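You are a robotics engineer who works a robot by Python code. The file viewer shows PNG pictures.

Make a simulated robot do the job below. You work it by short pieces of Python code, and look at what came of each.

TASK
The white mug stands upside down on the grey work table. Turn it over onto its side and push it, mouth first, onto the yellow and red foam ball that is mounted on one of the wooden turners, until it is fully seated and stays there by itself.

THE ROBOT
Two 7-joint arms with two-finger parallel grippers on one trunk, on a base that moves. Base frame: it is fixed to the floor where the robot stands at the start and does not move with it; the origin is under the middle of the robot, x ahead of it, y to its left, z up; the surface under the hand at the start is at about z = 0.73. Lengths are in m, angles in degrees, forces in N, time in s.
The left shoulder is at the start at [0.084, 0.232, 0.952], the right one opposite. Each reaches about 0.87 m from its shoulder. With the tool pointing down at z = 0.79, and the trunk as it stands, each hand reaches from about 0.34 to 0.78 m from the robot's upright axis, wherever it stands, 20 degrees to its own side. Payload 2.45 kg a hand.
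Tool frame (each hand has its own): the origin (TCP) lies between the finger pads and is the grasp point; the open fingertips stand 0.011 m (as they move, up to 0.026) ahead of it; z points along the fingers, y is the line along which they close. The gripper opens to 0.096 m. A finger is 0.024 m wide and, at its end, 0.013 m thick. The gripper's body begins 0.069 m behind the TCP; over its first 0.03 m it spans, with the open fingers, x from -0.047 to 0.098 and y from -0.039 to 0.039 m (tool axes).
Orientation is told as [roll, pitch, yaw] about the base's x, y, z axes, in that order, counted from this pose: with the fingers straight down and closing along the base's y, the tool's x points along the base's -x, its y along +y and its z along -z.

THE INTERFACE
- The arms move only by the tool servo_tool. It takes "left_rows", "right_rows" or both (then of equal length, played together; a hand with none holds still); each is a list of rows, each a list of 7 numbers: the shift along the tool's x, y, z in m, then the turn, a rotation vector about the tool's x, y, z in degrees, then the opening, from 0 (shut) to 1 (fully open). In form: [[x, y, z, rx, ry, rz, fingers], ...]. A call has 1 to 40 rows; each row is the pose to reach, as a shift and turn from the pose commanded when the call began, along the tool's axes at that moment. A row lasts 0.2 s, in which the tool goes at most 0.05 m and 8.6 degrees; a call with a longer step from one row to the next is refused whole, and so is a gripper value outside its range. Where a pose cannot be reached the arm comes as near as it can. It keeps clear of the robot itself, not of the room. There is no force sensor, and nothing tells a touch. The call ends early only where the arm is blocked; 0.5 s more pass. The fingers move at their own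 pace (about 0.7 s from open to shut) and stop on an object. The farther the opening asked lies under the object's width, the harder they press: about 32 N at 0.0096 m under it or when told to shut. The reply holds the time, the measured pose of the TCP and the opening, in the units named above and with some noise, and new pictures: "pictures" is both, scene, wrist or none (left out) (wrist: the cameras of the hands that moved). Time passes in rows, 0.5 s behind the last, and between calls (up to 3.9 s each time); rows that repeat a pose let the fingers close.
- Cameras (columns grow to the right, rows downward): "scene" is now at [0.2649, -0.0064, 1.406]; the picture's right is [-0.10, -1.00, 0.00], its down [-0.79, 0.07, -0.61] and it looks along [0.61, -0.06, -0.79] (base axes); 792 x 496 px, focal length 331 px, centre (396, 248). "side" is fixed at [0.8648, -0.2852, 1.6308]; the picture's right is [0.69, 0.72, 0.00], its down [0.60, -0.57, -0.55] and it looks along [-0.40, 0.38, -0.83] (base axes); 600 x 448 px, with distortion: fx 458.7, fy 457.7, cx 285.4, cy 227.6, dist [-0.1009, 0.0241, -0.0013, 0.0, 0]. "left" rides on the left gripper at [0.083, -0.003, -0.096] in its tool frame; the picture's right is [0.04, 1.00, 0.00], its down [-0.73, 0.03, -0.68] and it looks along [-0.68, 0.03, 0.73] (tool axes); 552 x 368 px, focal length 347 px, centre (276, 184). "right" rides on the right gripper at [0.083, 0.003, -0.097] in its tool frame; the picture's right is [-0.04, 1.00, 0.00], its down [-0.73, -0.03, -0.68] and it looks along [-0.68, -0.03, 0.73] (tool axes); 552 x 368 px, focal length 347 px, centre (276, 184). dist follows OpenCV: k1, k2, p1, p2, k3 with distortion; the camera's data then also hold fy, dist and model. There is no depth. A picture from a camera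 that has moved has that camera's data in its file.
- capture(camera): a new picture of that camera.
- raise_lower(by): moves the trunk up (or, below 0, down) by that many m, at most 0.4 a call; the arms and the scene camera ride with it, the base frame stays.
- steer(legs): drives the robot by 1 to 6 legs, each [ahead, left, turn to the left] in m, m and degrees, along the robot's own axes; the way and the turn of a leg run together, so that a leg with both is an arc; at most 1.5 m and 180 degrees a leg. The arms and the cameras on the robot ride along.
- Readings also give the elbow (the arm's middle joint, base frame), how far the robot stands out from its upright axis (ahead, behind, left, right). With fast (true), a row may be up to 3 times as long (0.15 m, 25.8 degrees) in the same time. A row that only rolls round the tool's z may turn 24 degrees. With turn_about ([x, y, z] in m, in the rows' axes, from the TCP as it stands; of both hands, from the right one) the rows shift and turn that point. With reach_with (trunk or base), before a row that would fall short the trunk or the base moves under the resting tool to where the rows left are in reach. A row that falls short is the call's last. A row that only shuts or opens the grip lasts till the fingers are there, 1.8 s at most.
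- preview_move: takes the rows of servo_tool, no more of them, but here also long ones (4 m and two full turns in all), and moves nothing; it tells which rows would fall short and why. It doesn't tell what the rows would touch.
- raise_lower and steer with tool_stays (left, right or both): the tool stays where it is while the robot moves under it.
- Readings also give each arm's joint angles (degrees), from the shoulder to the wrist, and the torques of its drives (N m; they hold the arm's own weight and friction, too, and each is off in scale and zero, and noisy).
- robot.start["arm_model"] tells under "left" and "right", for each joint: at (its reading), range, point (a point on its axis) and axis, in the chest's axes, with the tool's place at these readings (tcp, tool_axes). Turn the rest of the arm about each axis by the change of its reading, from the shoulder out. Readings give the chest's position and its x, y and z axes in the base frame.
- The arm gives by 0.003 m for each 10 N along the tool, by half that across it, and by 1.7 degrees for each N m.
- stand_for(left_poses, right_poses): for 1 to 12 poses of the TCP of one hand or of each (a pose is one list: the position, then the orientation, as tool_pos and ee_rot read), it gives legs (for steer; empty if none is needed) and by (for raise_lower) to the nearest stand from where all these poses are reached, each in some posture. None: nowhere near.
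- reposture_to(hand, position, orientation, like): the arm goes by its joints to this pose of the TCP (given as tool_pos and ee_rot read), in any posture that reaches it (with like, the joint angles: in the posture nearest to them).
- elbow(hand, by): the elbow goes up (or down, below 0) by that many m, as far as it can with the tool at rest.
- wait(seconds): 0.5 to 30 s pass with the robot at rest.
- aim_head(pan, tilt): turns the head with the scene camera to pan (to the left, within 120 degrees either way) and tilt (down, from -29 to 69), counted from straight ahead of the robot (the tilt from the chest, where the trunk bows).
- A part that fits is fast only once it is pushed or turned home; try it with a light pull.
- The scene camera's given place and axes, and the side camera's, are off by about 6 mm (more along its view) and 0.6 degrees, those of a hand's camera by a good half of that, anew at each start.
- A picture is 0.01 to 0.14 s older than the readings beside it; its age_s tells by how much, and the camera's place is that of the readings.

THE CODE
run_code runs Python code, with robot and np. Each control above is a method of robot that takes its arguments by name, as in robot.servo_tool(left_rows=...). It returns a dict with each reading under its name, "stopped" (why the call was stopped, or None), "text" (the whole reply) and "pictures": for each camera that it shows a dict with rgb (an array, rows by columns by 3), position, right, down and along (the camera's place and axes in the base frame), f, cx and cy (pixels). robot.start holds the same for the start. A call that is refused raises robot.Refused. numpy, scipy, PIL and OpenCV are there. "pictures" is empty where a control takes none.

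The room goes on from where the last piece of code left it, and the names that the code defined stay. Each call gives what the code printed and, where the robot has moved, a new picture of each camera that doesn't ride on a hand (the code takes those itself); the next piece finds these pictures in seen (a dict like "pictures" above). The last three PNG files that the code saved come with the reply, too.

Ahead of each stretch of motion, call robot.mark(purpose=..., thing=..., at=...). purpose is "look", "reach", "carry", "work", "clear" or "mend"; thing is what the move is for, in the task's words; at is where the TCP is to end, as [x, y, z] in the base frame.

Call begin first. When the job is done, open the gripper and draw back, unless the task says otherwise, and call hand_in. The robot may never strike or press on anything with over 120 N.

Request:
begin()

```text
The code runs in /workdir/runs/start0.
clock: 0.0
left_tool_pos: [0.5044, 0.3002, 1.1229]
left_ee_rot: [0.1, 0.2, 0.0]
left_grip_width: 0.096
left_joint angles: [164.9, 39.6, -114.5, 73.5, -53.1, 115.3, -147.1]
left_joint torques: [13.88, -5.61, 6.05, -3.87, -0.03, -0.32, 0.01]
left_elbow: [0.2468, 0.4292, 1.1795]
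right_tool_pos: [0.5025, -0.1378, 1.0905]
right_ee_rot: [-0.1, 0.0, 0.0]
right_grip_width: 0.0962
right_joint angles: [146.6, 28.1, -87.2, 79.3, -58.3, 115.2, -120.7]
right_joint torques: [15.95, 0.33, 9.36, -3.36, 0.13, -0.2, 0.0]
right_elbow: [0.3317, -0.3668, 1.1535]
trunk travel left (down, up): [-0.125, 0.442]
robot x, y, heading: [0.0017, -0.0007, 0.0]
stands out: [0.556, 0.304, 0.509, 0.437]
chest position: [0.0705, 0.0008, 0.9571]
chest axes: [[0.9487, -0.0003, -0.3162], [0.0, 1.0, -0.0008], [0.3162, 0.0008, 0.9487]]
head pan, tilt: [-5.4, 51.7]
at 0 s; pictures: scene, side
```

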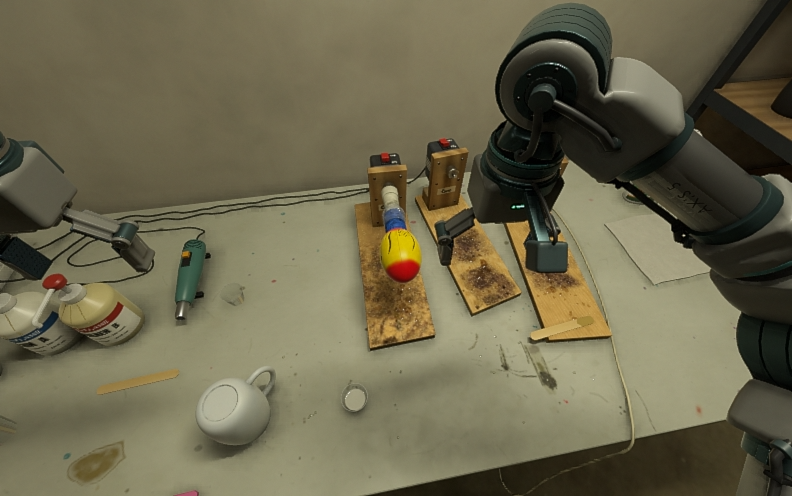

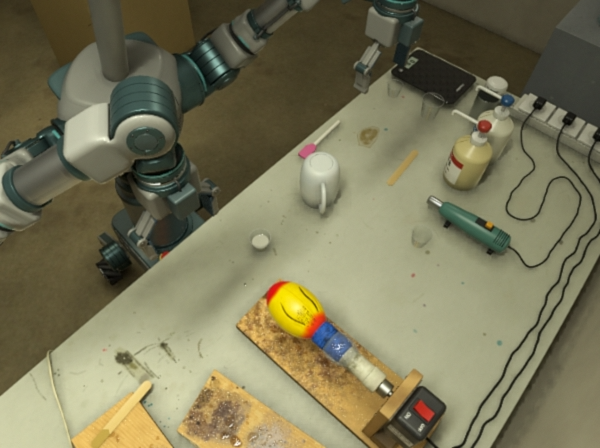

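```python
import numpy as np, cv2, pickle
from PIL import Image
print(robot.start.keys())
P0 = {}
for c in ['scene','side','left','right']:
    r = robot.capture(camera=c)
    p = r['pictures'][c]
    P0[c]=p
    print(c, {k:v for k,v in p.items() if k!='rgb'}, p['rgb'].shape)
    Image.fromarray(p['rgb']).save(f'p0_{c}.png')
print(robot.start['arm_model'])
def crop(p, box, s, name):
    im = Image.fromarray(p['rgb']).crop(box)
    im = im.resize((im.width*s, im.height*s), Image.BICUBIC)
    im.save(name)
im=np.hstack([P0['left']['rgb'],P0['right']['rgb']]); Image.fromarray(im).save('hands.png')
crop(P0['scene'],(180,345,300,465),8,'a.png')
crop(P0['side'],(280,135,360,225),10,'b.png')
```

```text
dict_keys(['stopped', 'text', 'clock', 'left_tool_pos', 'left_ee_rot', 'left_grip_width', 'left_joint angles', 'left_joint torques', 'left_elbow', 'right_tool_pos', 'right_ee_rot', 'right_grip_width', 'right_joint angles', 'right_joint torques', 'right_elbow', 'trunk travel left (down, up)', 'robot x, y, heading', 'stands out', 'chest position', 'chest axes', 'head pan, tilt', 'pictures', 'arm_model'])
scene {'position': array([ 0.2649, -0.0064,  1.406 ]), 'right': array([-0.095 , -0.9955,  0.0013]), 'down': array([-0.7852,  0.0741, -0.6148]), 'along': array([ 0.6119, -0.0594, -0.7887]), 'f': 330.8, 'cx': 396.0, 'cy': 248.0, 'age_s': 0.08} (496, 792, 3)
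side {'position': array([ 0.8648, -0.2852,  1.6308]), 'right': array([0.6891, 0.7246, 0.    ]), 'down': array([ 0.6039, -0.5743, -0.5528]), 'along': array([-0.4006,  0.3809, -0.8333]), 'f': 458.7, 'cx': 285.4, 'cy': 227.6, 'fy': 457.7, 'dist': array([-0.1009,  0.0241, -0.0013,  0.    ,  0.    ]), 'model': 'radial', 'age_s': 0.077} (448, 600, 3)
left {'position': array([0.4207, 0.2966, 1.219 ]), 'right': array([-0.0382,  0.9993, -0.0019]), 'down': array([0.7352, 0.0294, 0.6772]), 'along': array([ 0.6768,  0.0245, -0.7358]), 'f': 347.0, 'cx': 276.0, 'cy': 184.0, 'age_s': 0.101} (368, 552, 3)
right {'position': array([ 0.4205, -0.1359,  1.1873]), 'right': array([ 0.0401,  0.9992, -0.0012]), 'down': array([ 0.7338, -0.0286,  0.6787]), 'along': array([ 0.6781, -0.0281, -0.7344]), 'f': 347.0, 'cx': 276.0, 'cy': 184.0, 'age_s': 0.076} (368, 552, 3)
{'left': {'at': [164.86, 39.64, -114.46, 73.5, -53.09, 115.3, -147.11], 'range': [[-66.0, 170.0], [-23.0, 147.0], [-147.0, 147.0], [2.0, 144.0], [-164.0, 164.0], [-115.0, 115.0], [-172.0, 172.0]], 'point': [[0.0144, 0.1606, 0.0], [0.0143, 0.2316, 0.0001], [0.0346, 0.2973, 0.0768], [0.0986, 0.4291, 0.2696], [0.1586, 0.4039, 0.3531], [0.284, 0.2981, 0.4926], [0.3016, 0.2981, 0.4405]], 'axis': [[0.0003, -1.0, -0.0008], [-0.9667, -0.0004, 0.2557], [-0.1968, -0.6374, -0.745], [0.8124, 0.3194, -0.4879], [-0.5822, 0.4913, -0.6478], [0.5141, 0.8397, 0.1748], [-0.3206, -0.0008, 0.9472]], 'slides': [False, False, False, False, False, False, False], 'tcp': [0.3503, 0.2982, 0.2969], 'tool_axes': [[-0.9472, 0.0, -0.3206], [-0.0003, 1.0, 0.0008], [0.3206, 0.0008, -0.9472]]}, 'right': {'at': [146.62, 28.08, -87.17, 79.29, -58.34, 115.2, -120.67], 'range': [[-66.0, 170.0], [-23.0, 147.0], [-147.0, 147.0], [2.0, 144.0], [-164.0, 164.0], [-115.0, 115.0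], [-172.0, 172.0]], 'point': [[0.0144, -0.1622, -0.0002], [0.0145, -0.2332, -0.0003], [0.064, -0.2817, 0.0758], [0.1862, -0.3681, 0.2662], [0.2299, -0.3083, 0.3418], [0.2946, -0.1407, 0.4607], [0.3123, -0.1406, 0.4086]], 'axis': [[0.0003, -1.0, -0.0008], [0.8381, 0.0006, -0.5456], [0.4814, -0.4712, 0.739], [-0.8497, -0.0442, 0.5253], [0.3006, 0.778, 0.5517], [-0.8147, 0.5102, -0.2756], [0.3207, 0.0005, -0.9472]], 'slides': [False, False, False, False, False, False, False], 'tcp': [0.3609, -0.1406, 0.265], 'tool_axes': [[-0.9472, 0.0, -0.3207], [-0.0001, 1.0, 0.0005], [0.3207, 0.0005, -0.9472]]}}
at 0 s; pictures: hands.png, a.png, b.png
```

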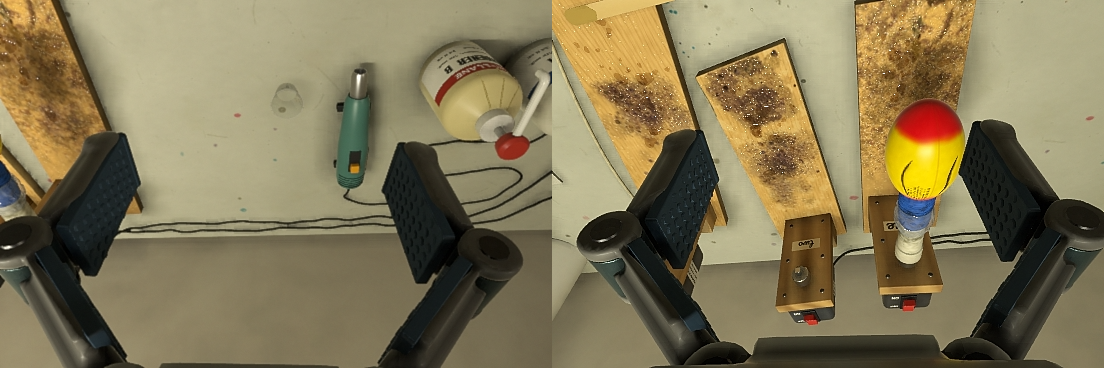

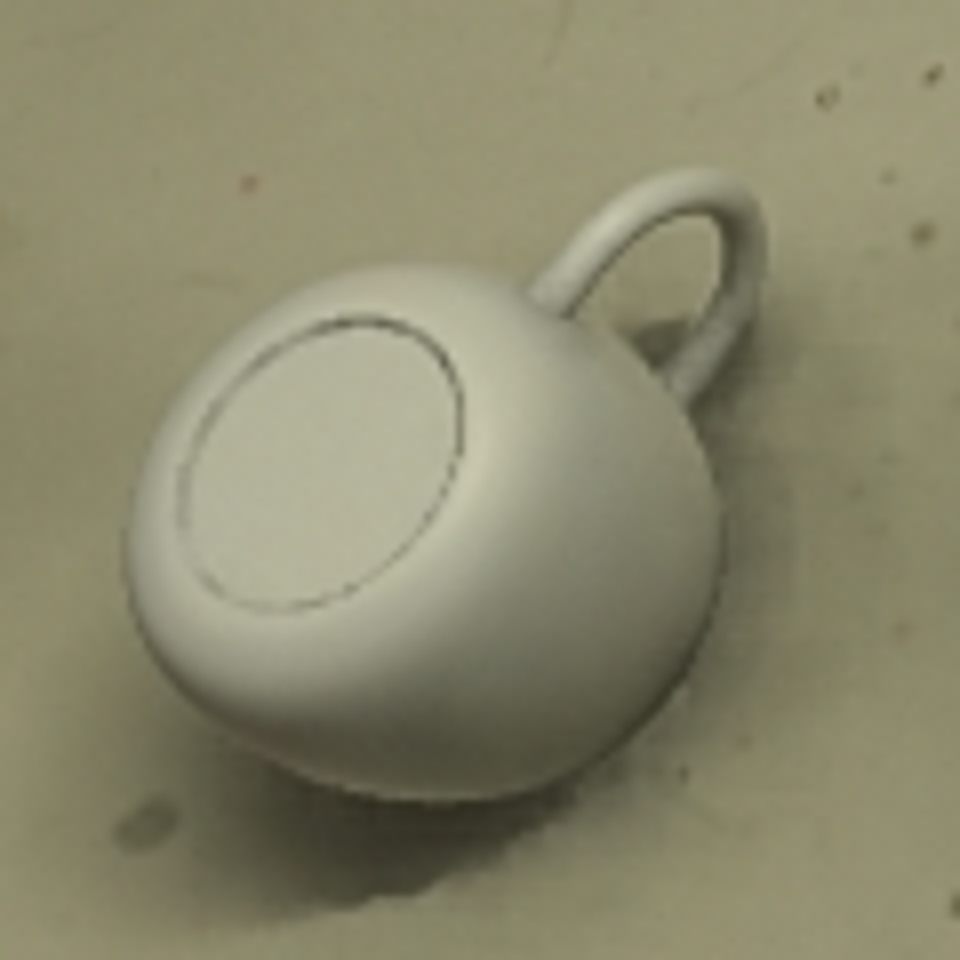

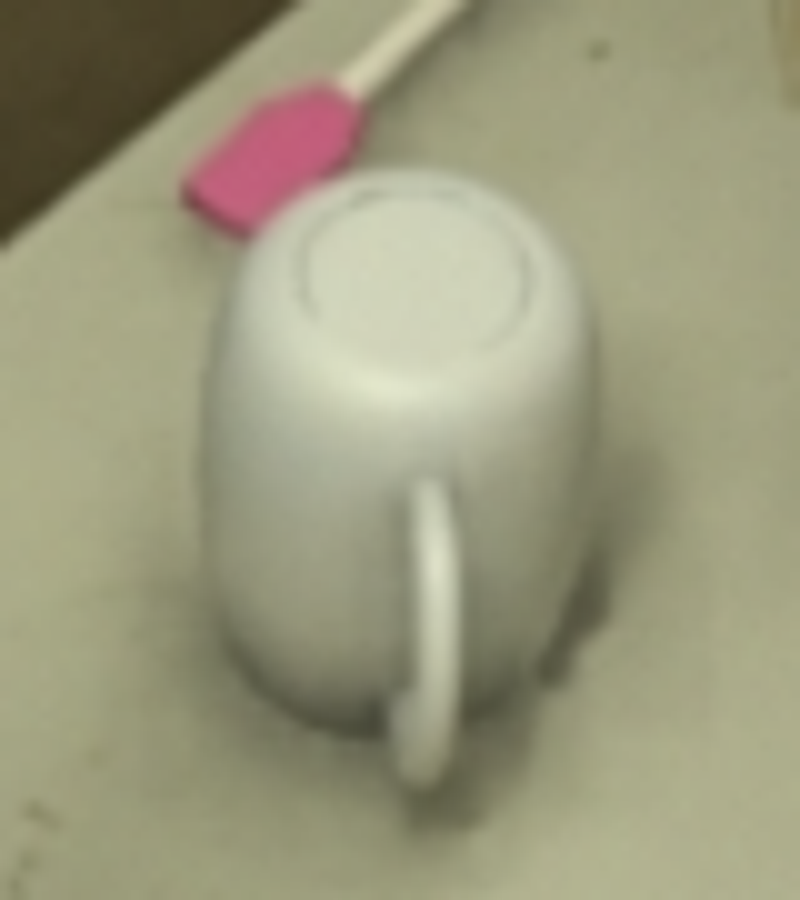

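```python
crop(P0['scene'],(350,140,450,300),6,'a.png')
crop(P0['side'],(240,260,460,448),5,'b.png')
crop(P0['right'],(290,80,440,320),4,'c.png')
```

```text
at 0 s; pictures: a.png, b.png, c.png
```

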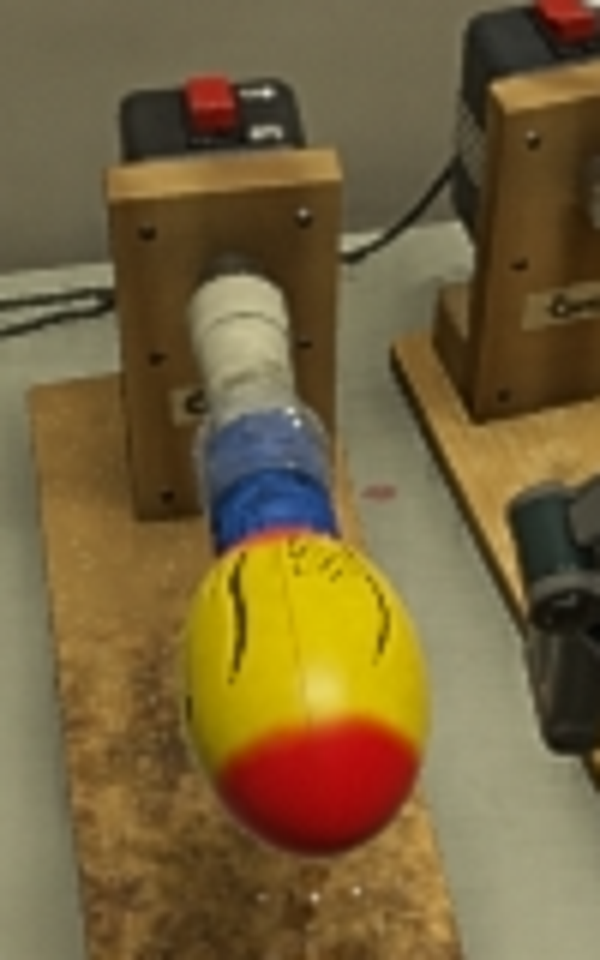

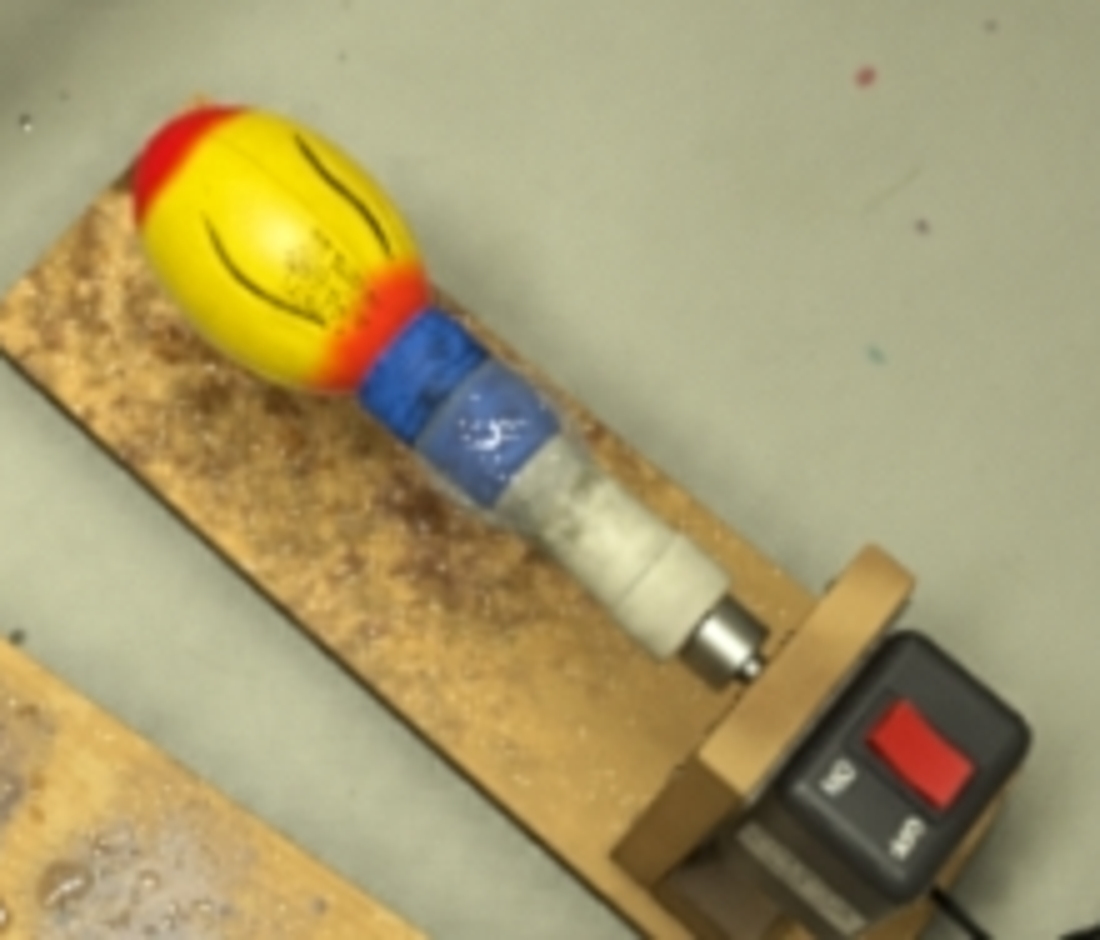

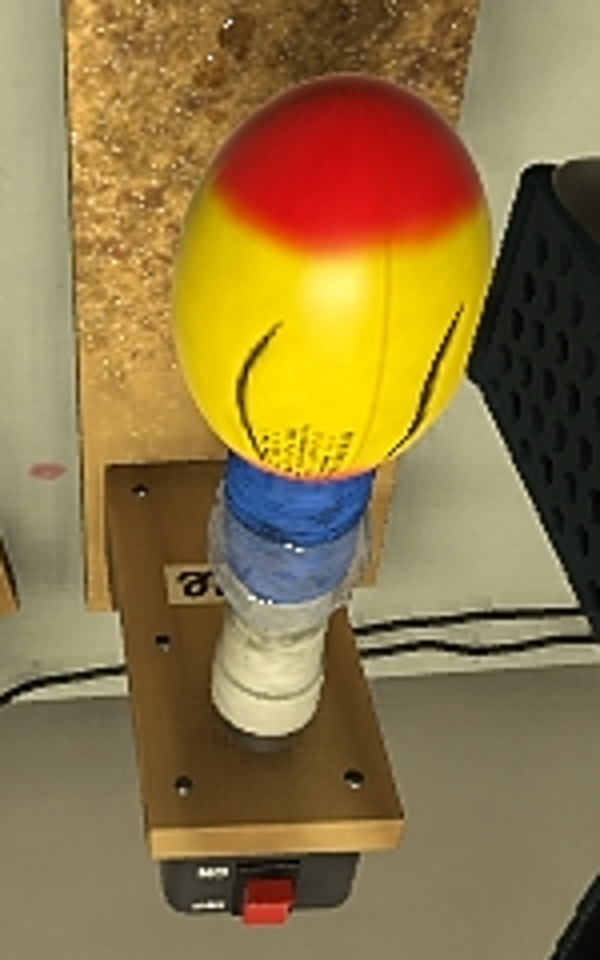

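```python
from scipy.spatial.transform import Rotation as Rot
from scipy.optimize import least_squares
def camR(p): 
    R=np.array([p['right'],p['down'],p['along']],float).T
    u,s,vt=np.linalg.svd(R); return u@vt
def proj(p,X):
    X=np.atleast_2d(X); c=(X-p['position'])@camR(p)
    x=c[:,0]/c[:,2]; y=c[:,1]/c[:,2]
    if 'dist' in p:
        k1,k2,p1,p2,k3=p['dist']; r2=x*x+y*y; g=1+k1*r2+k2*r2*r2+k3*r2**3
        x,y=x*g+2*p1*x*y+p2*(r2+2*x*x), y*g+p1*(r2+2*y*y)+2*p2*x*y
    return np.c_[p['cx']+p['f']*x, p['cy']+p.get('fy',p['f'])*y]
def ray(p,uv):
    uv=np.atleast_2d(np.array(uv,float))
    K=np.array([[p['f'],0,p['cx']],[0,p.get('fy',p['f']),p['cy']],[0,0,1]])
    n=cv2.undistortPoints(uv.reshape(-1,1,2),K,np.array(p.get('dist',np.zeros(5)),float)).reshape(-1,2)
    d=np.c_[n,np.ones(len(n))]@camR(p).T
    return d/np.linalg.norm(d,axis=1,keepdims=True)
def onz(p,uv,z):
    d=ray(p,uv); t=(z-p['position'][2])/d[:,2]; return p['position']+d*t[:,None]
def tri(obs):
    A=np.zeros((3,3)); b=np.zeros(3)
    for p,uv in obs:
        d=ray(p,uv)[0]; M=np.eye(3)-np.outer(d,d); A+=M; b+=M@p['position']
    X=np.linalg.solve(A,b)
    return X,[np.round(proj(p,X)[0]-uv,1) for p,uv in obs]
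np.set_printoptions(precision=4,suppress=True,linewidth=160)
print('mug bottom',tri([(P0['scene'],(180+322/8,345+464/8)),(P0['side'],(280+41.3,135+27.5))]))
print('ball c',tri([(P0['scene'],(350+306/6,140+692/6)),(P0['side'],(240+283/5,260+250/5)),(P0['right'],(290+333/4,80+277/4))]))
print('switch',tri([(P0['scene'],(350+211/6,140+95/6)),(P0['side'],(240+920/5,260+752/5)),(P0['right'],(290+267/4,80+905/4))]))
print('spot',tri([(P0['scene'],(413,222)),(P0['right'],(301.75,197.75))]))
print('spot',tri([(P0['side'],(413,275.2)),(P0['left'],(237,115))]))
crop(P0['scene'],(150,180,470,470),4,'a.png')
crop(P0['side'],(200,130,560,448),4,'b.png')
crop(P0['left'],(0,0,552,260),3,'c.png')
```

```text
mug bottom (array([0.4168, 0.2535, 0.8494]), [array([0.3, 0.1]), array([ 0.2, -0.1])])
ball c (array([ 0.6458, -0.0492,  0.8926]), [array([-2. , -0.4]), array([ 0.4, -1.8]), array([-6.4, -0.4])])
switch (array([ 0.9042, -0.0403,  0.9333]), [array([-1.1, -0.2]), array([ 0.2, -1.1]), array([-2.7, -0.3])])
spot (array([ 0.8511, -0.1085,  0.7577]), [array([ 0. , -0.2]), array([ 0.1, -0.2])])
spot (array([0.7201, 0.2439, 0.7314]), [array([ 0.2, -0. ]), array([-0.2, -0.2])])
at 0 s; pictures: a.png, b.png, c.png
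```

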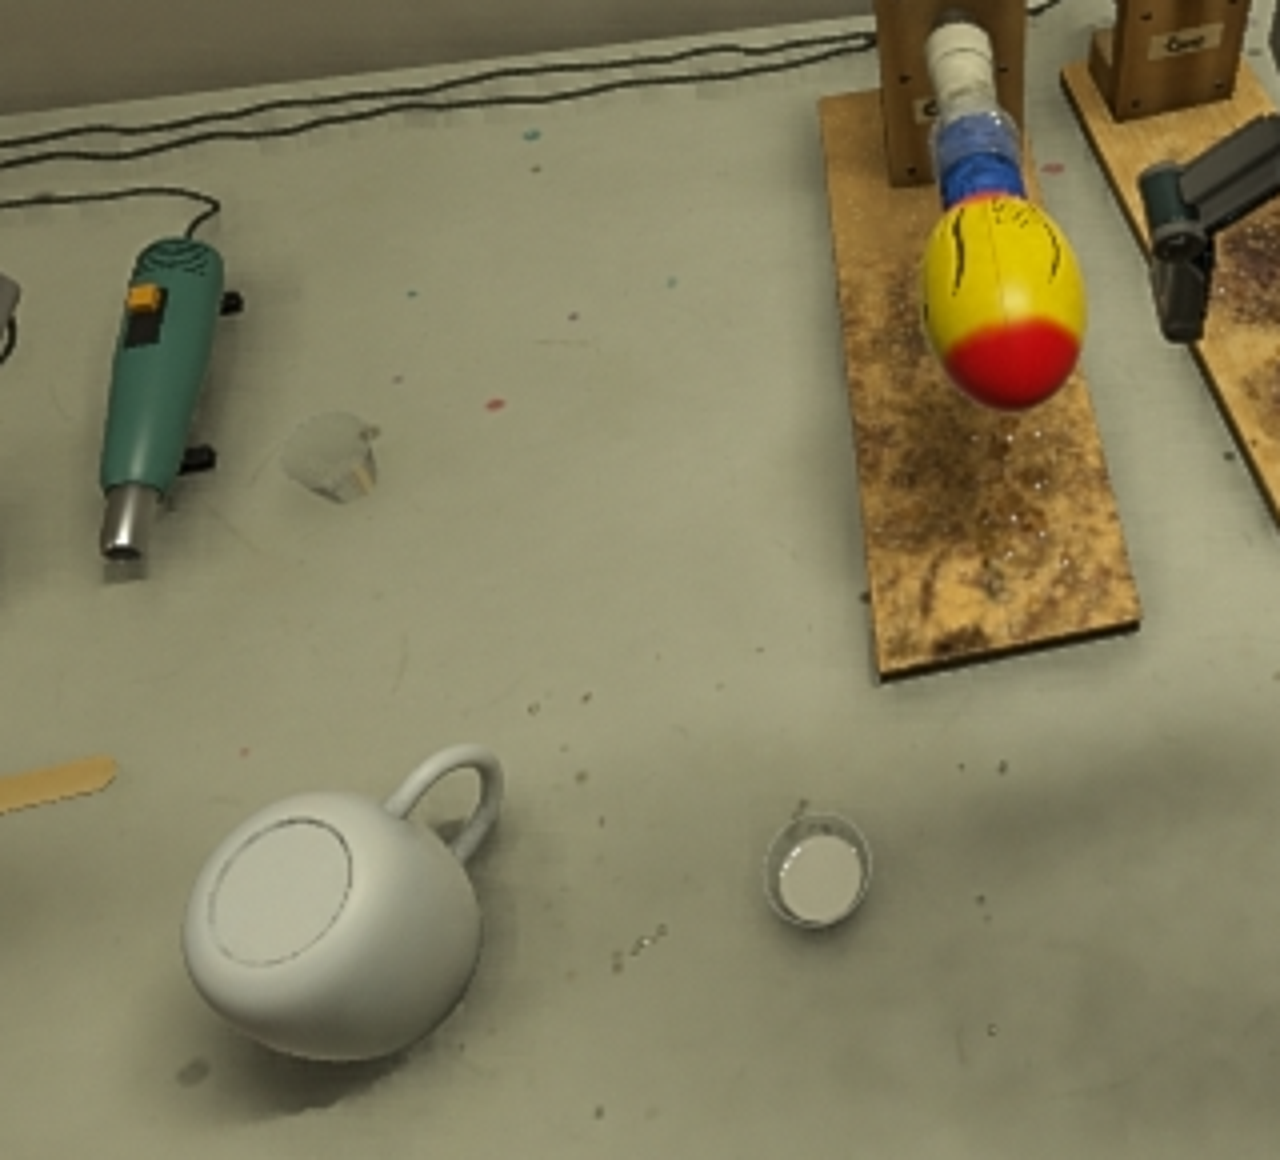

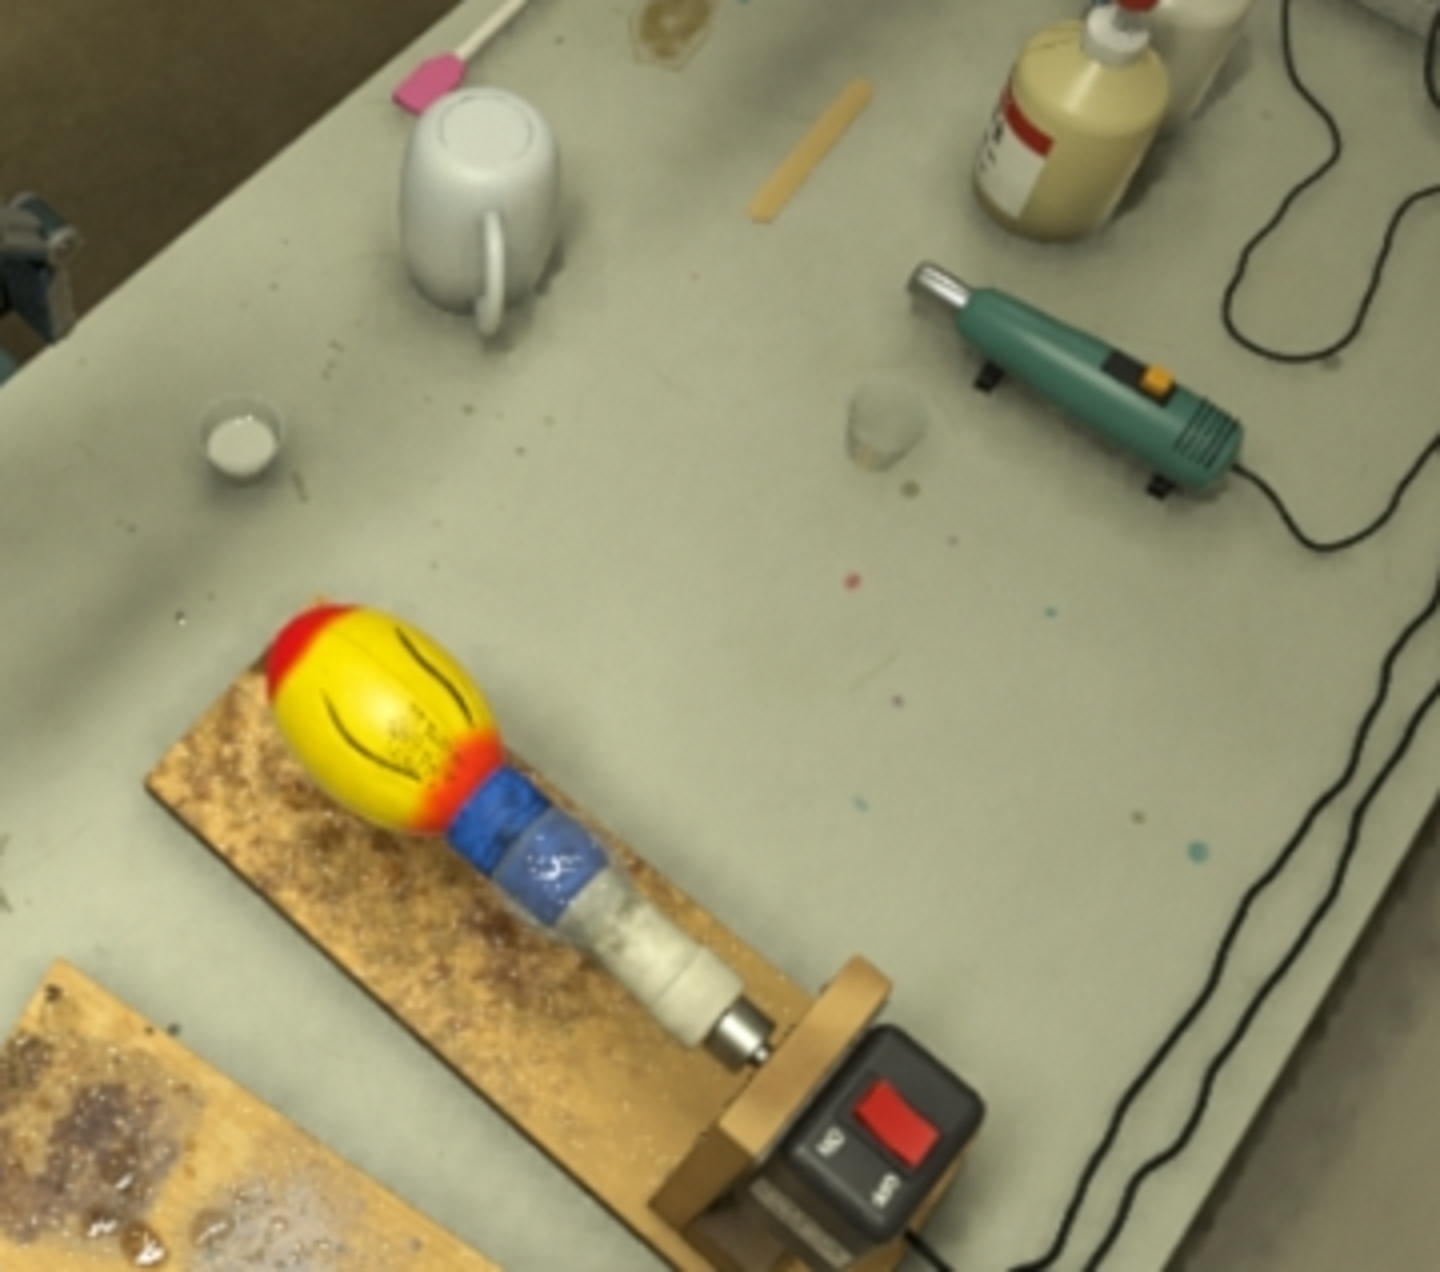

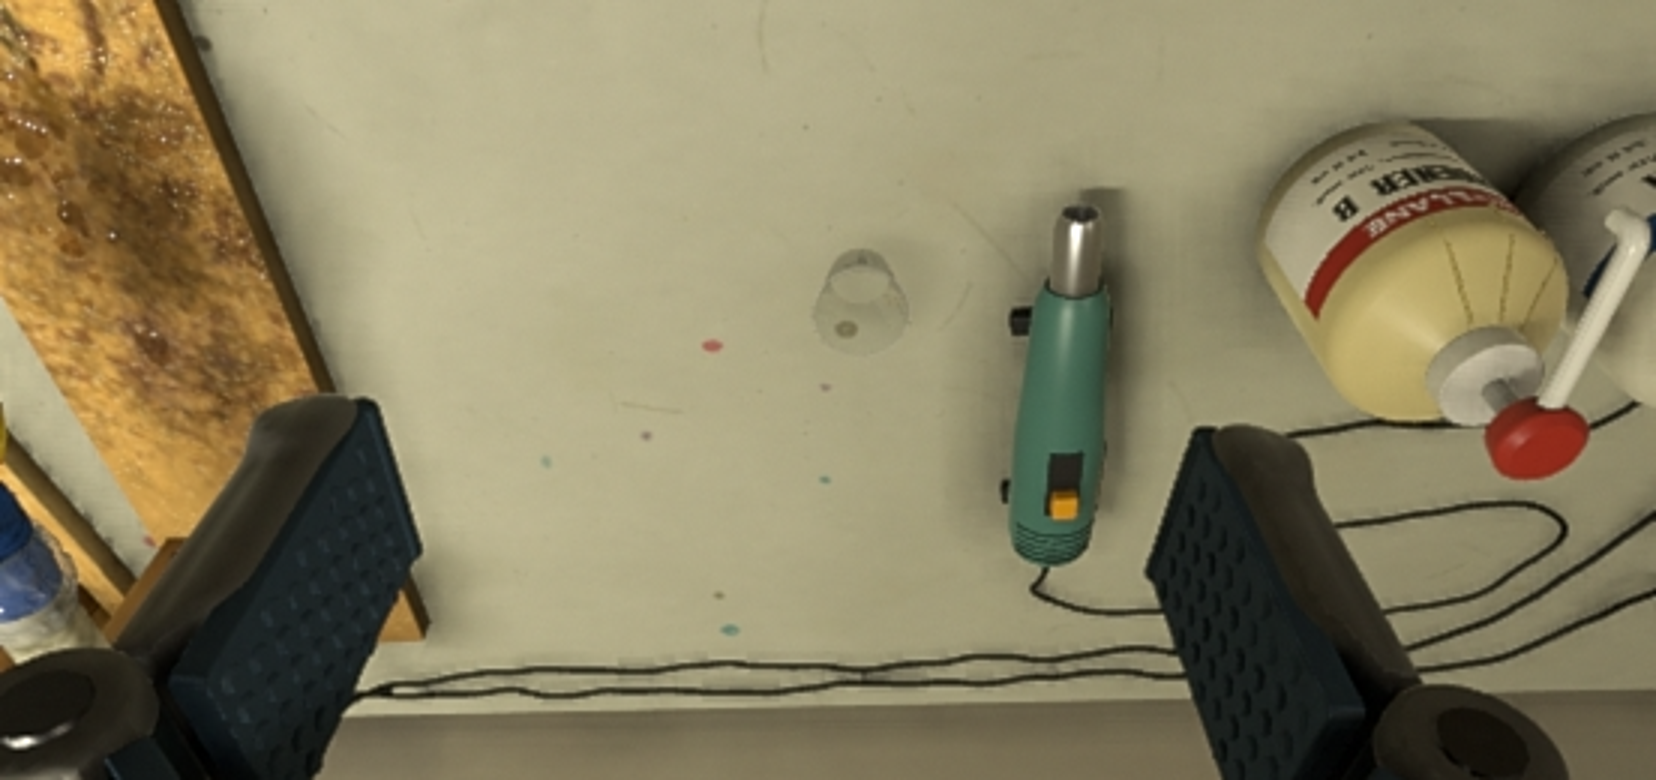

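```python
crop(P0['right'],(100,0,460,340),4,'a.png')
crop(P0['scene'],(340,130,620,400),5,'b.png')
crop(P0['side'],(0,260,460,448),3,'c.png')
```

```text
at 0 s; pictures: a.png, b.png, c.png
```

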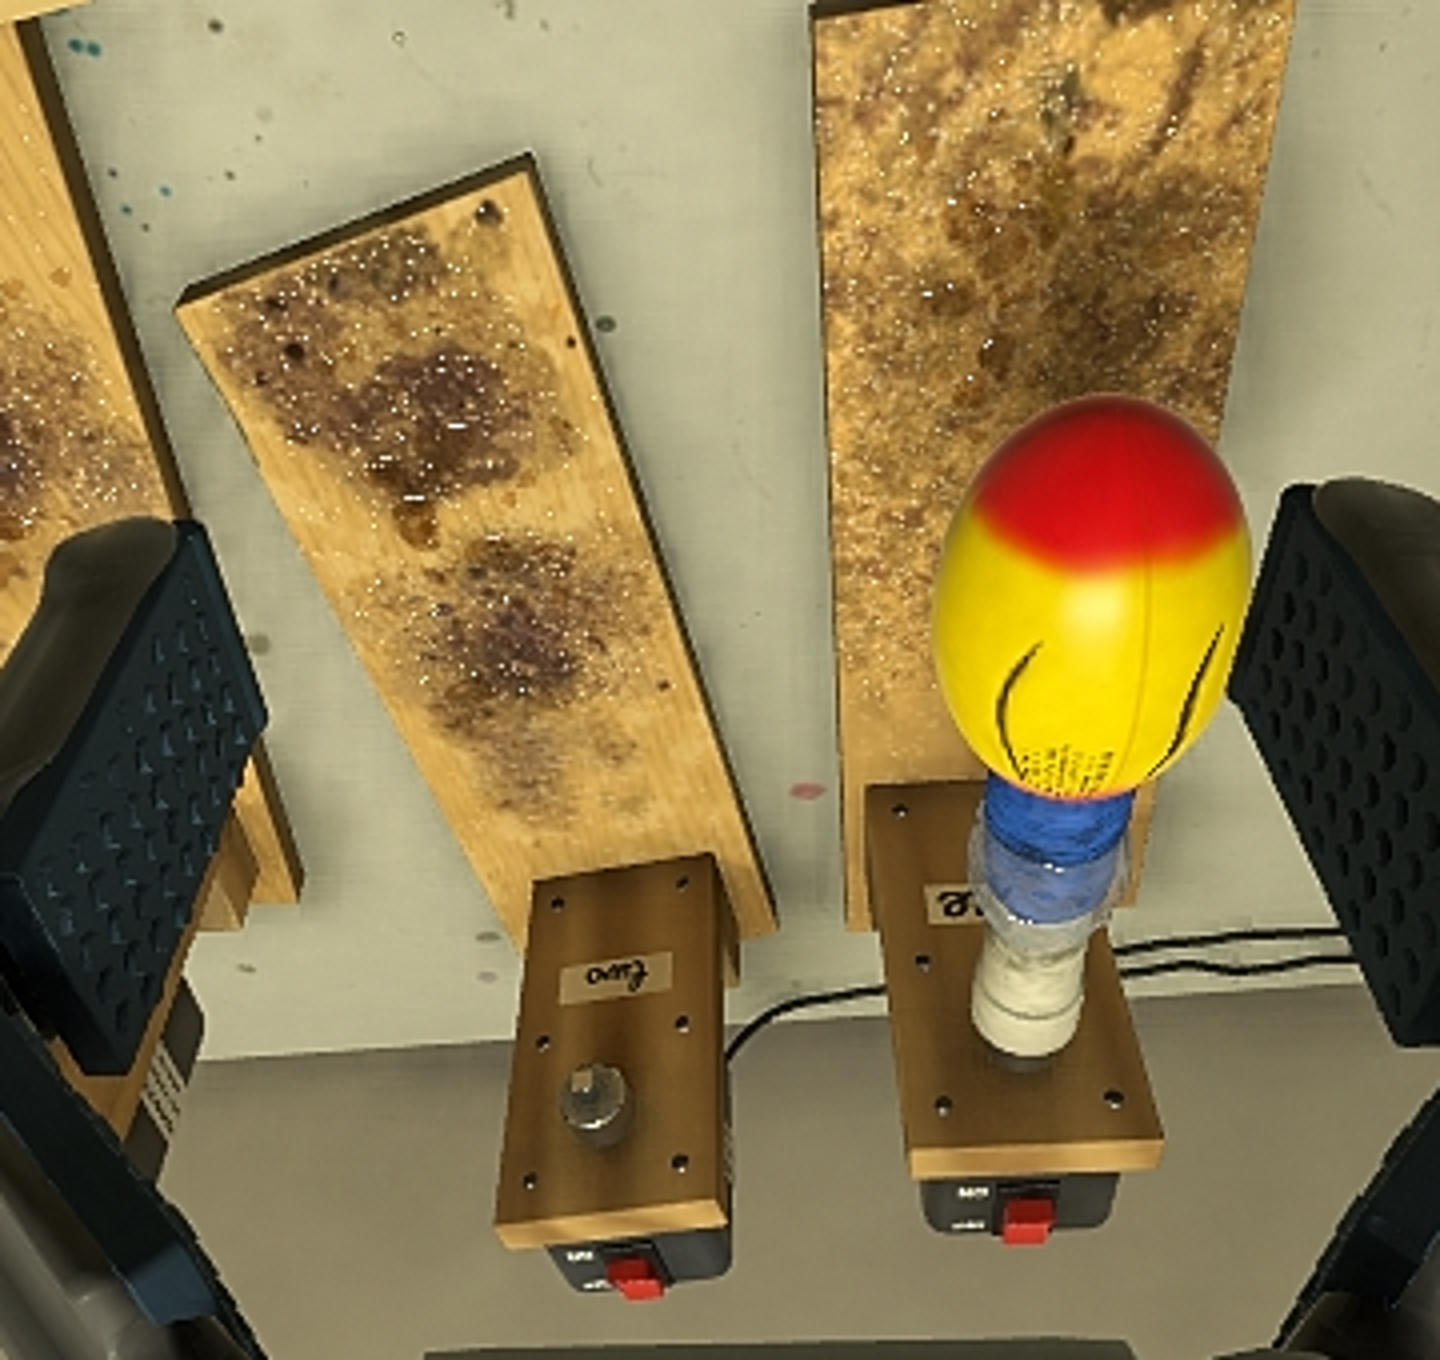

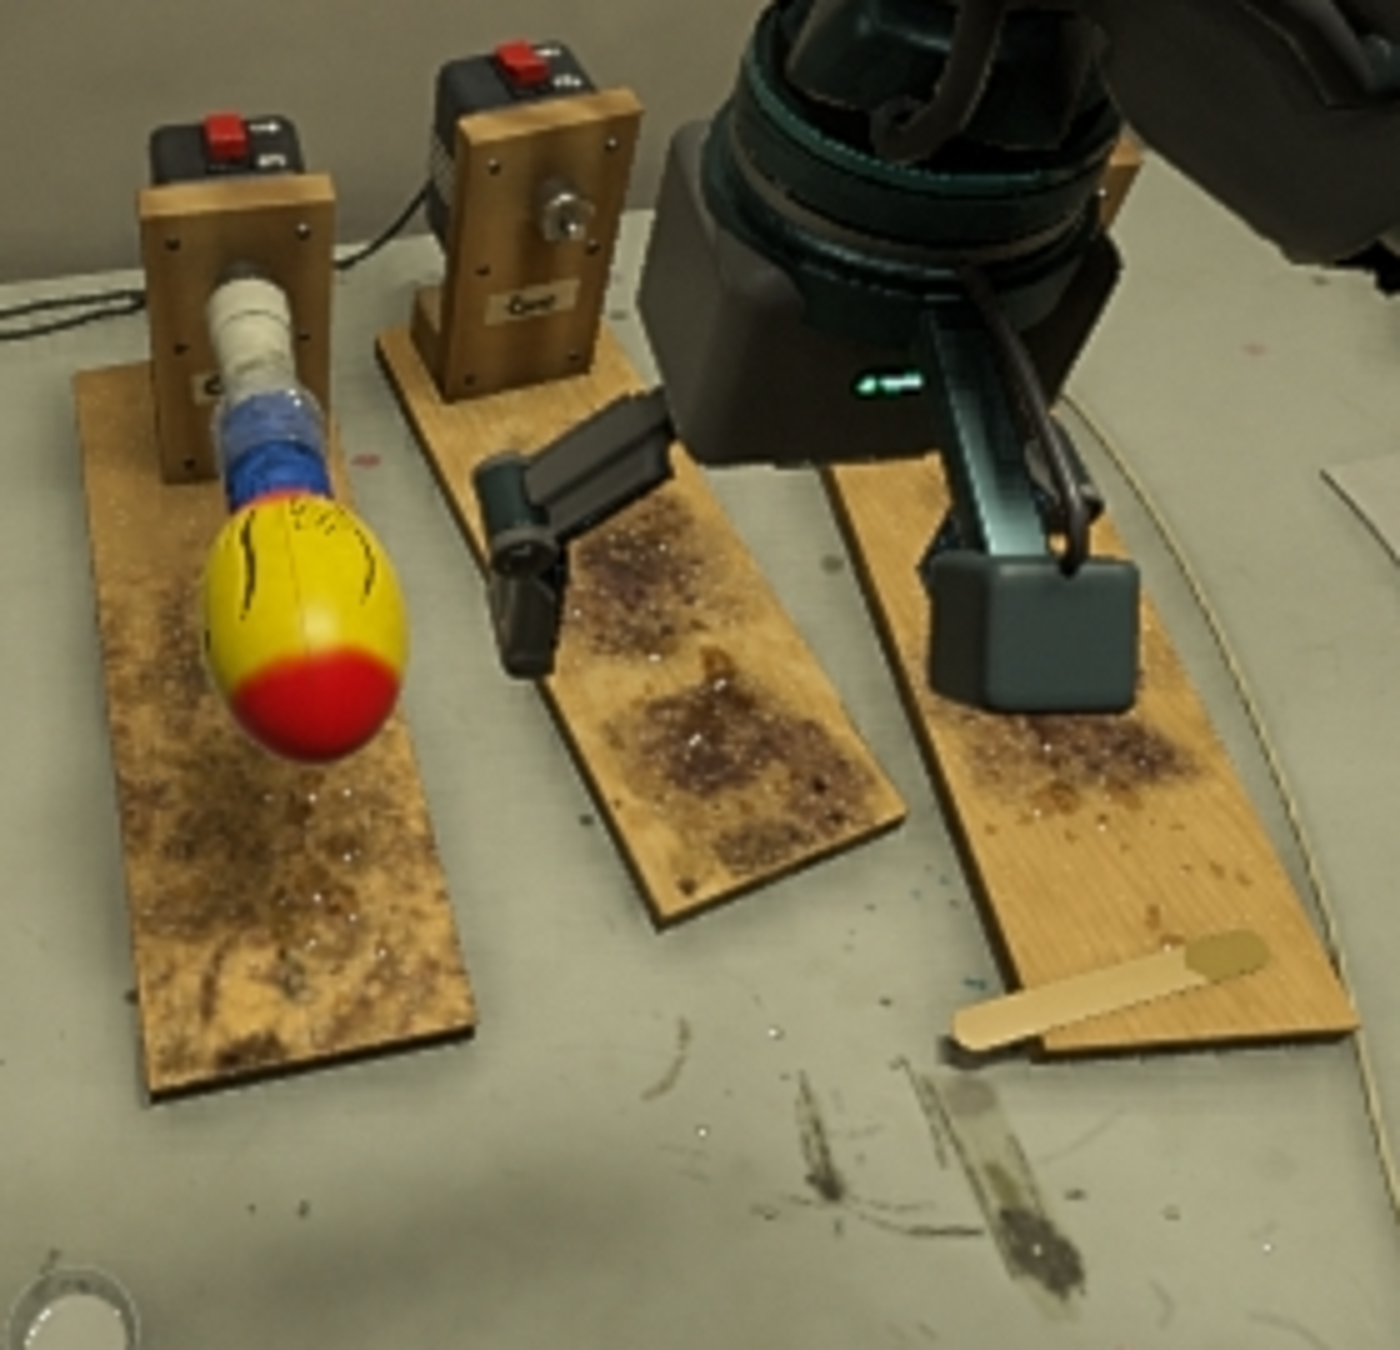

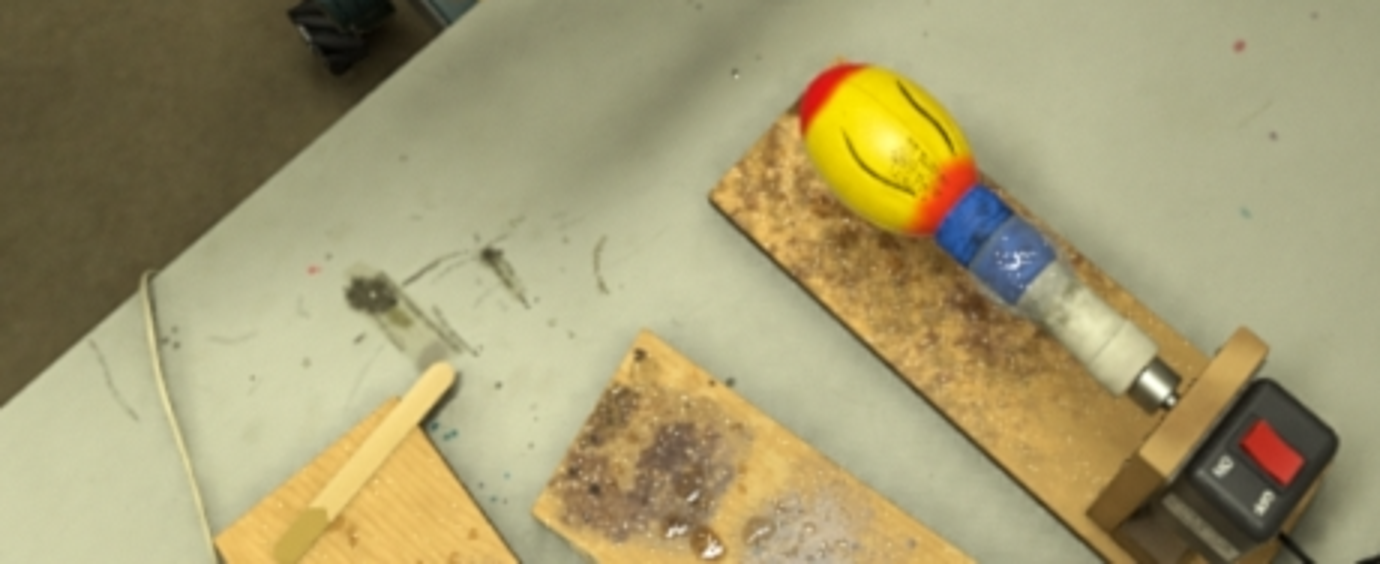

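```python
A=lambda u,v:('scene',(150+u/4,180+v/4))
B=lambda u,v:('side',(200+u/4,130+v/4))
C=lambda u,v:('left',(u/3,v/3))
D=lambda u,v:('right',(100+u/4,v/4))
E=lambda u,v:('scene',(340+u/5,130+v/5))
F=lambda u,v:('side',(u/3,260+v/3))
pts={ # name:(on table, obs)
'red':(1,[A(495,404),B(852,581),C(712,346)]),
'p1':(1,[A(573,316),B(897,701),C(646,436)]),
't1':(1,[A(672,283),B(860,804),C(546,462)]),
't2':(1,[A(412,294),B(1051,612),C(825,480)]),
'p2':(1,[A(398,379),B(953,541),C(825,387)]),
'br':(1,[A(536,169),B(1138,817),C(719,595)]),
'tb':(1,[A(532,135),B(1198,852),C(730,630)]),
's8':(1,[A(244,751),B(695,276)]),
's9':(1,[A(581,777),B(468,409)]),
's10':(1,[A(586,697),B(520,451)]),
's11':(1,[A(533,708),B(549,421)]),
's12':(1,[A(760,650),B(434,565)]),
's13':(1,[A(1002,767),B(181,618)]),
's14':(1,[A(961,767),B(211,596)]),
's15':(1,[A(599,1112),B(286,242)]),
's16':(1,[A(865,597),C(204,44)]),
's18':(1,[A(1229,456),B(173,1029),D(605,324)]),
'pink':(1,[A(1053,168),D(807,791)]),
's20':(1,[E(884,1002),F(498,385),D(215,26)]),
's21':(1,[E(975,983),F(451,434),D(85,47)]),
's22':(1,[E(832,563),D(260,644)]),
'knot':(0,[E(687,886),F(640,355),D(488,212)]),
'knot2':(0,[E(820,786),F(596,490),D(294,351)]),
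'bcR':(0,[E(474,1024),F(711,196),D(813,19)]),
'scrTL':(0,[E(172,244),D(1114,1100)]),
'scrTR':(0,[E(303,231),D(943,1105)]),
'scr2a':(0,[E(494,165),D(680,1162)]),
'scr2b':(0,[E(611,144),D(530,1182)]),
'postFL':(0,[E(139,216),D(1163,1138),('side',(240+872/5,260+543/5))]),
'postFR':(0,[E(334,200),D(912,1150),('side',(240+702/5,260+752/5))]),
'mugbot':(0,[('scene',(180+322/8,345+464/8)),('side',(280+41.3,135+27.5))]),
'sw':(0,[('scene',(350+211/6,140+95/6)),('side',(240+920/5,260+752/5)),('right',(290+267/4,80+905/4))]),
}
del pts['postFL'],pts['postFR'],pts['sw']
def adj(p,d):
    q=dict(p); R=Rot.from_rotvec(d[3:6]).as_matrix()@camR(p)
    q['position']=p['position']+d[:3]; q['right'],q['down'],q['along']=R.T; return q
cn=['scene','side','left','right']
sig={'scene':(.005,.5),'side':(.005,.5),'left':(.003,.3),'right':(.003,.3)}
names=list(pts)
X0=np.array([tri([(P0[c],uv) for c,uv in pts[n][1]])[0] for n in names])
def res(x,show=False):
    cams={c:adj(P0[c],x[6*i:6*i+6]) for i,c in enumerate(cn)}
    r=[]
    for i,c in enumerate(cn):
        r+=list(x[6*i:6*i+3]/sig[c][0])+list(np.degrees(x[6*i+3:6*i+6])/sig[c][1])
    zt=x[24]; X=x[25:].reshape(-1,3)
    r.append((zt-.73)/.006)
    for n,Xi in zip(names,X):
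        if pts[n][0]: r.append((Xi[2]-zt)/.0003)
        e=[(proj(cams[c],Xi)[0]-uv) for c,uv in pts[n][1]]
        if show: print(n,Xi,np.round(e,1).tolist())
        for k in e: r+=list(k/.35)
    return np.array(r)
s=least_squares(res,np.r_[np.zeros(24),.73,X0.ravel()],loss='soft_l1',x_scale=.003,f_scale=2)
res(s.x,True); print('table',s.x[24])
CD={c:s.x[6*i:6*i+6] for i,c in enumerate(cn)}
for c in cn: print(c,CD[c][:3],np.degrees(CD[c][3:]))
Q0={c:adj(P0[c],CD[c]) for c in cn}
PX=dict(zip(names,s.x[25:].reshape(-1,3))); ZT=s.x[24]
```

```text
red [0.7224 0.2474 0.7295] [[0.1, 0.1], [0.2, 0.0], [-0.0, -0.1]]
p1 [0.7842 0.2069 0.7295] [[0.1, 0.1], [0.1, 0.0], [-0.0, -0.0]]
t1 [0.8057 0.1461 0.7294] [[-0.1, -0.1], [-0.1, -0.1], [-0.0, 0.0]]
t2 [0.8126 0.3118 0.7295] [[-0.0, -0.1], [0.0, 0.1], [0.0, -0.2]]
p2 [0.7467 0.3093 0.7294] [[-0.1, -0.0], [0.0, -0.1], [-0.1, 0.0]]
br [0.9143 0.2449 0.7294] [[-0.1, 0.1], [-0.1, 0.0], [0.0, 0.2]]
tb [0.9478 0.2513 0.7294] [[-0.0, -0.0], [-0.1, 0.0], [0.0, 0.1]]
s8 [0.5239 0.3468 0.7295] [[0.1, 0.1], [0.1, 0.0]]
s9 [0.4947 0.1753 0.7295] [[0.1, 0.1], [0.2, -0.0]]
s10 [0.5355 0.1763 0.7295] [[0.2, 0.1], [0.2, -0.1]]
s11 [0.5327 0.2034 0.7294] [[0.1, -0.1], [0.0, -0.1]]
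s12 [0.5529 0.087  0.7294] [[-0.0, -0.1], [-0.1, -0.1]]
s13 [ 0.4802 -0.0353  0.7294] [[0.2, -0.2], [0.1, -0.3]]
s14 [ 0.4818 -0.0147  0.7294] [[0.2, -0.0], [0.1, -0.1]]
s15 [0.3503 0.1569 0.7295] [[-1.3, -0.1], [-2.0, 10.4]]
s16 [0.5774 0.0298 0.7295] [[0.2, -0.0], [0.1, -0.0]]
s18 [ 0.6454 -0.1855  0.7295] [[-0.0, -0.1], [0.1, 0.1], [-0.1, -0.1]]
pink [ 0.8814 -0.1117  0.7294] [[0.1, -0.0], [0.0, -0.0]]
s20 [ 0.5439 -0.2962  0.7294] [[0.3, -0.1], [0.3, -0.2], [-0.1, -0.0]]
s21 [ 0.5484 -0.338   0.7295] [[0.0, 0.1], [-0.1, 0.0], [0.1, 0.0]]
s22 [ 0.7853 -0.3453  0.7294] [[-0.3, 0.0], [-0.2, -0.0]]
knot [ 0.5972 -0.2178  0.7477] [[-0.1, 0.3], [0.1, -0.1], [-0.1, 0.1]]
knot2 [ 0.6428 -0.2915  0.7476] [[-0.2, -0.0], [-0.4, 0.1], [0.1, 0.0]]
bcR [ 0.545  -0.114   0.7438] [[-0.1, -0.1], [-0.2, 0.1], [0.1, -0.0]]
scrTL [ 0.8539 -0.0125  0.9142] [[0.1, -0.1], [0.0, -0.1]]
scrTR [ 0.8584 -0.0722  0.9126] [[-0.1, 0.1], [-0.0, 0.1]]
scr2a [ 0.9046 -0.169   0.9067] [[-0.1, 0.1], [-0.1, 0.1]]
scr2b [ 0.9111 -0.2273  0.9103] [[0.1, -0.1], [0.1, -0.1]]
mugbot [0.4208 0.2552 0.8515] [[0.0, 0.0], [0.0, -0.0]]
table 0.729440561882769
scene [ 0.0038 -0.0007  0.0012] [ 0.1778 -0.0299  0.0609]
side [-0.0027  0.0026  0.0004] [-0.0381 -0.1507 -0.2946]
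left [-0.001   0.0014 -0.001 ] [ 0.1839 -0.1809 -0.003 ]
right [ 0.0007 -0.0022  0.0006] [-0.3418 -0.0207 -0.0165]
at 0 s; pictures: none, as the robot has not moved
```

```python
del pts['s15']
names=list(pts)
X0=np.array([tri([(P0[c],uv) for c,uv in pts[n][1]])[0] for n in names])
s=least_squares(res,np.r_[np.zeros(24),.73,X0.ravel()],loss='soft_l1',x_scale=.003,f_scale=2)
CD={c:s.x[6*i:6*i+6] for i,c in enumerate(cn)}
for c in cn: print(c,CD[c][:3],np.degrees(CD[c][3:]))
Q0={c:adj(P0[c],CD[c]) for c in cn}
PX=dict(zip(names,s.x[25:].reshape(-1,3))); ZT=s.x[24]; print(ZT,PX['mugbot'])
# ball outline points, hand picked then snapped on the strongest colour gradient
from scipy.ndimage import map_coordinates, gaussian_filter
def samp(img,uv):
    return np.stack([map_coordinates(img[...,k].astype(float),[uv[...,1]-.5,uv[...,0]-.5],order=3,mode='nearest') for k in range(3)],-1)
def ball_outline(p,seed):
    hsv=cv2.cvtColor(p['rgb'],cv2.COLOR_RGB2HSV)
    m=((hsv[...,1]>205)&(hsv[...,2]>70)&((hsv[...,0]<34)|(hsv[...,0]>170))).astype(np.uint8)
    m=cv2.morphologyEx(m,cv2.MORPH_OPEN,np.ones((3,3),np.uint8))
    m=cv2.morphologyEx(m,cv2.MORPH_CLOSE,np.ones((5,5),np.uint8))
    cs,_=cv2.findContours(m,cv2.RETR_EXTERNAL,cv2.CHAIN_APPROX_NONE)
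    c=max(cs,key=lambda c:cv2.pointPolygonTest(c,seed,True))
    h=cv2.convexHull(c)[:,0,:]+.5
    cen=h.mean(0); cen=(h.min(0)+h.max(0))/2
    out=[]
    for a in np.radians(np.arange(0,360,6)):
        d=np.array([np.cos(a),np.sin(a)]); t=0
        while cv2.pointPolygonTest(h.astype(np.float32),tuple(cen+d*t),False)>=0: t+=.25
        ts=t+np.arange(-1.5,4,.1); v=samp(p['rgb'],cen+ts[:,None]*d)
        g=np.linalg.norm(np.gradient(v,axis=0)*[.6,.6,1.5],axis=1)
        out.append(cen+ts[g.argmax()]*d)
    return np.array(out)
BO={'scene':ball_outline(P0['scene'],(401,255)),'side':ball_outline(P0['side'],(296,310)),'right':ball_outline(P0['right'],(373,150))}
from PIL import ImageDraw
def over(p,box,s,sets):
    im=Image.fromarray(p['rgb']).crop(box); im=im.resize((im.width*s,im.height*s),Image.BICUBIC); d=ImageDraw.Draw(im)
    for uv,col in sets:
        for u,v in uv:
            x=(u-box[0])*s; y=(v-box[1])*s; d.ellipse([x-1.5,y-1.5,x+1.5,y+1.5],fill=col)
    return im
def tile(ims,name):
    W=sum(i.width for i in ims); H=max(i.height for i in ims); o=Image.new('RGB',(W,H)); x=0
    for i in ims: o.paste(i,(x,0)); x+=i.width
    o.save(name)
tile([over(P0['scene'],(370,215,430,290),8,[(BO['scene'],'cyan')]),over(P0['side'],(260,270,340,350),7,[(BO['side'],'cyan')]),over(P0['right'],(320,90,425,210),5,[(BO['right'],'cyan')])],'a.png')
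```

```text
scene [ 0.0037 -0.0014  0.0009] [ 0.2701 -0.0472  0.1025]
side [-0.0024  0.0016 -0.0008] [ 0.081  -0.0882 -0.3467]
left [-0.0011  0.0018 -0.0005] [ 0.2049 -0.1734 -0.0003]
right [ 0.0006 -0.0019  0.0005] [-0.2804 -0.0248 -0.0051]
0.7298612634301213 [0.4207 0.2556 0.8519]
at 0 s; pictures: a.png
```

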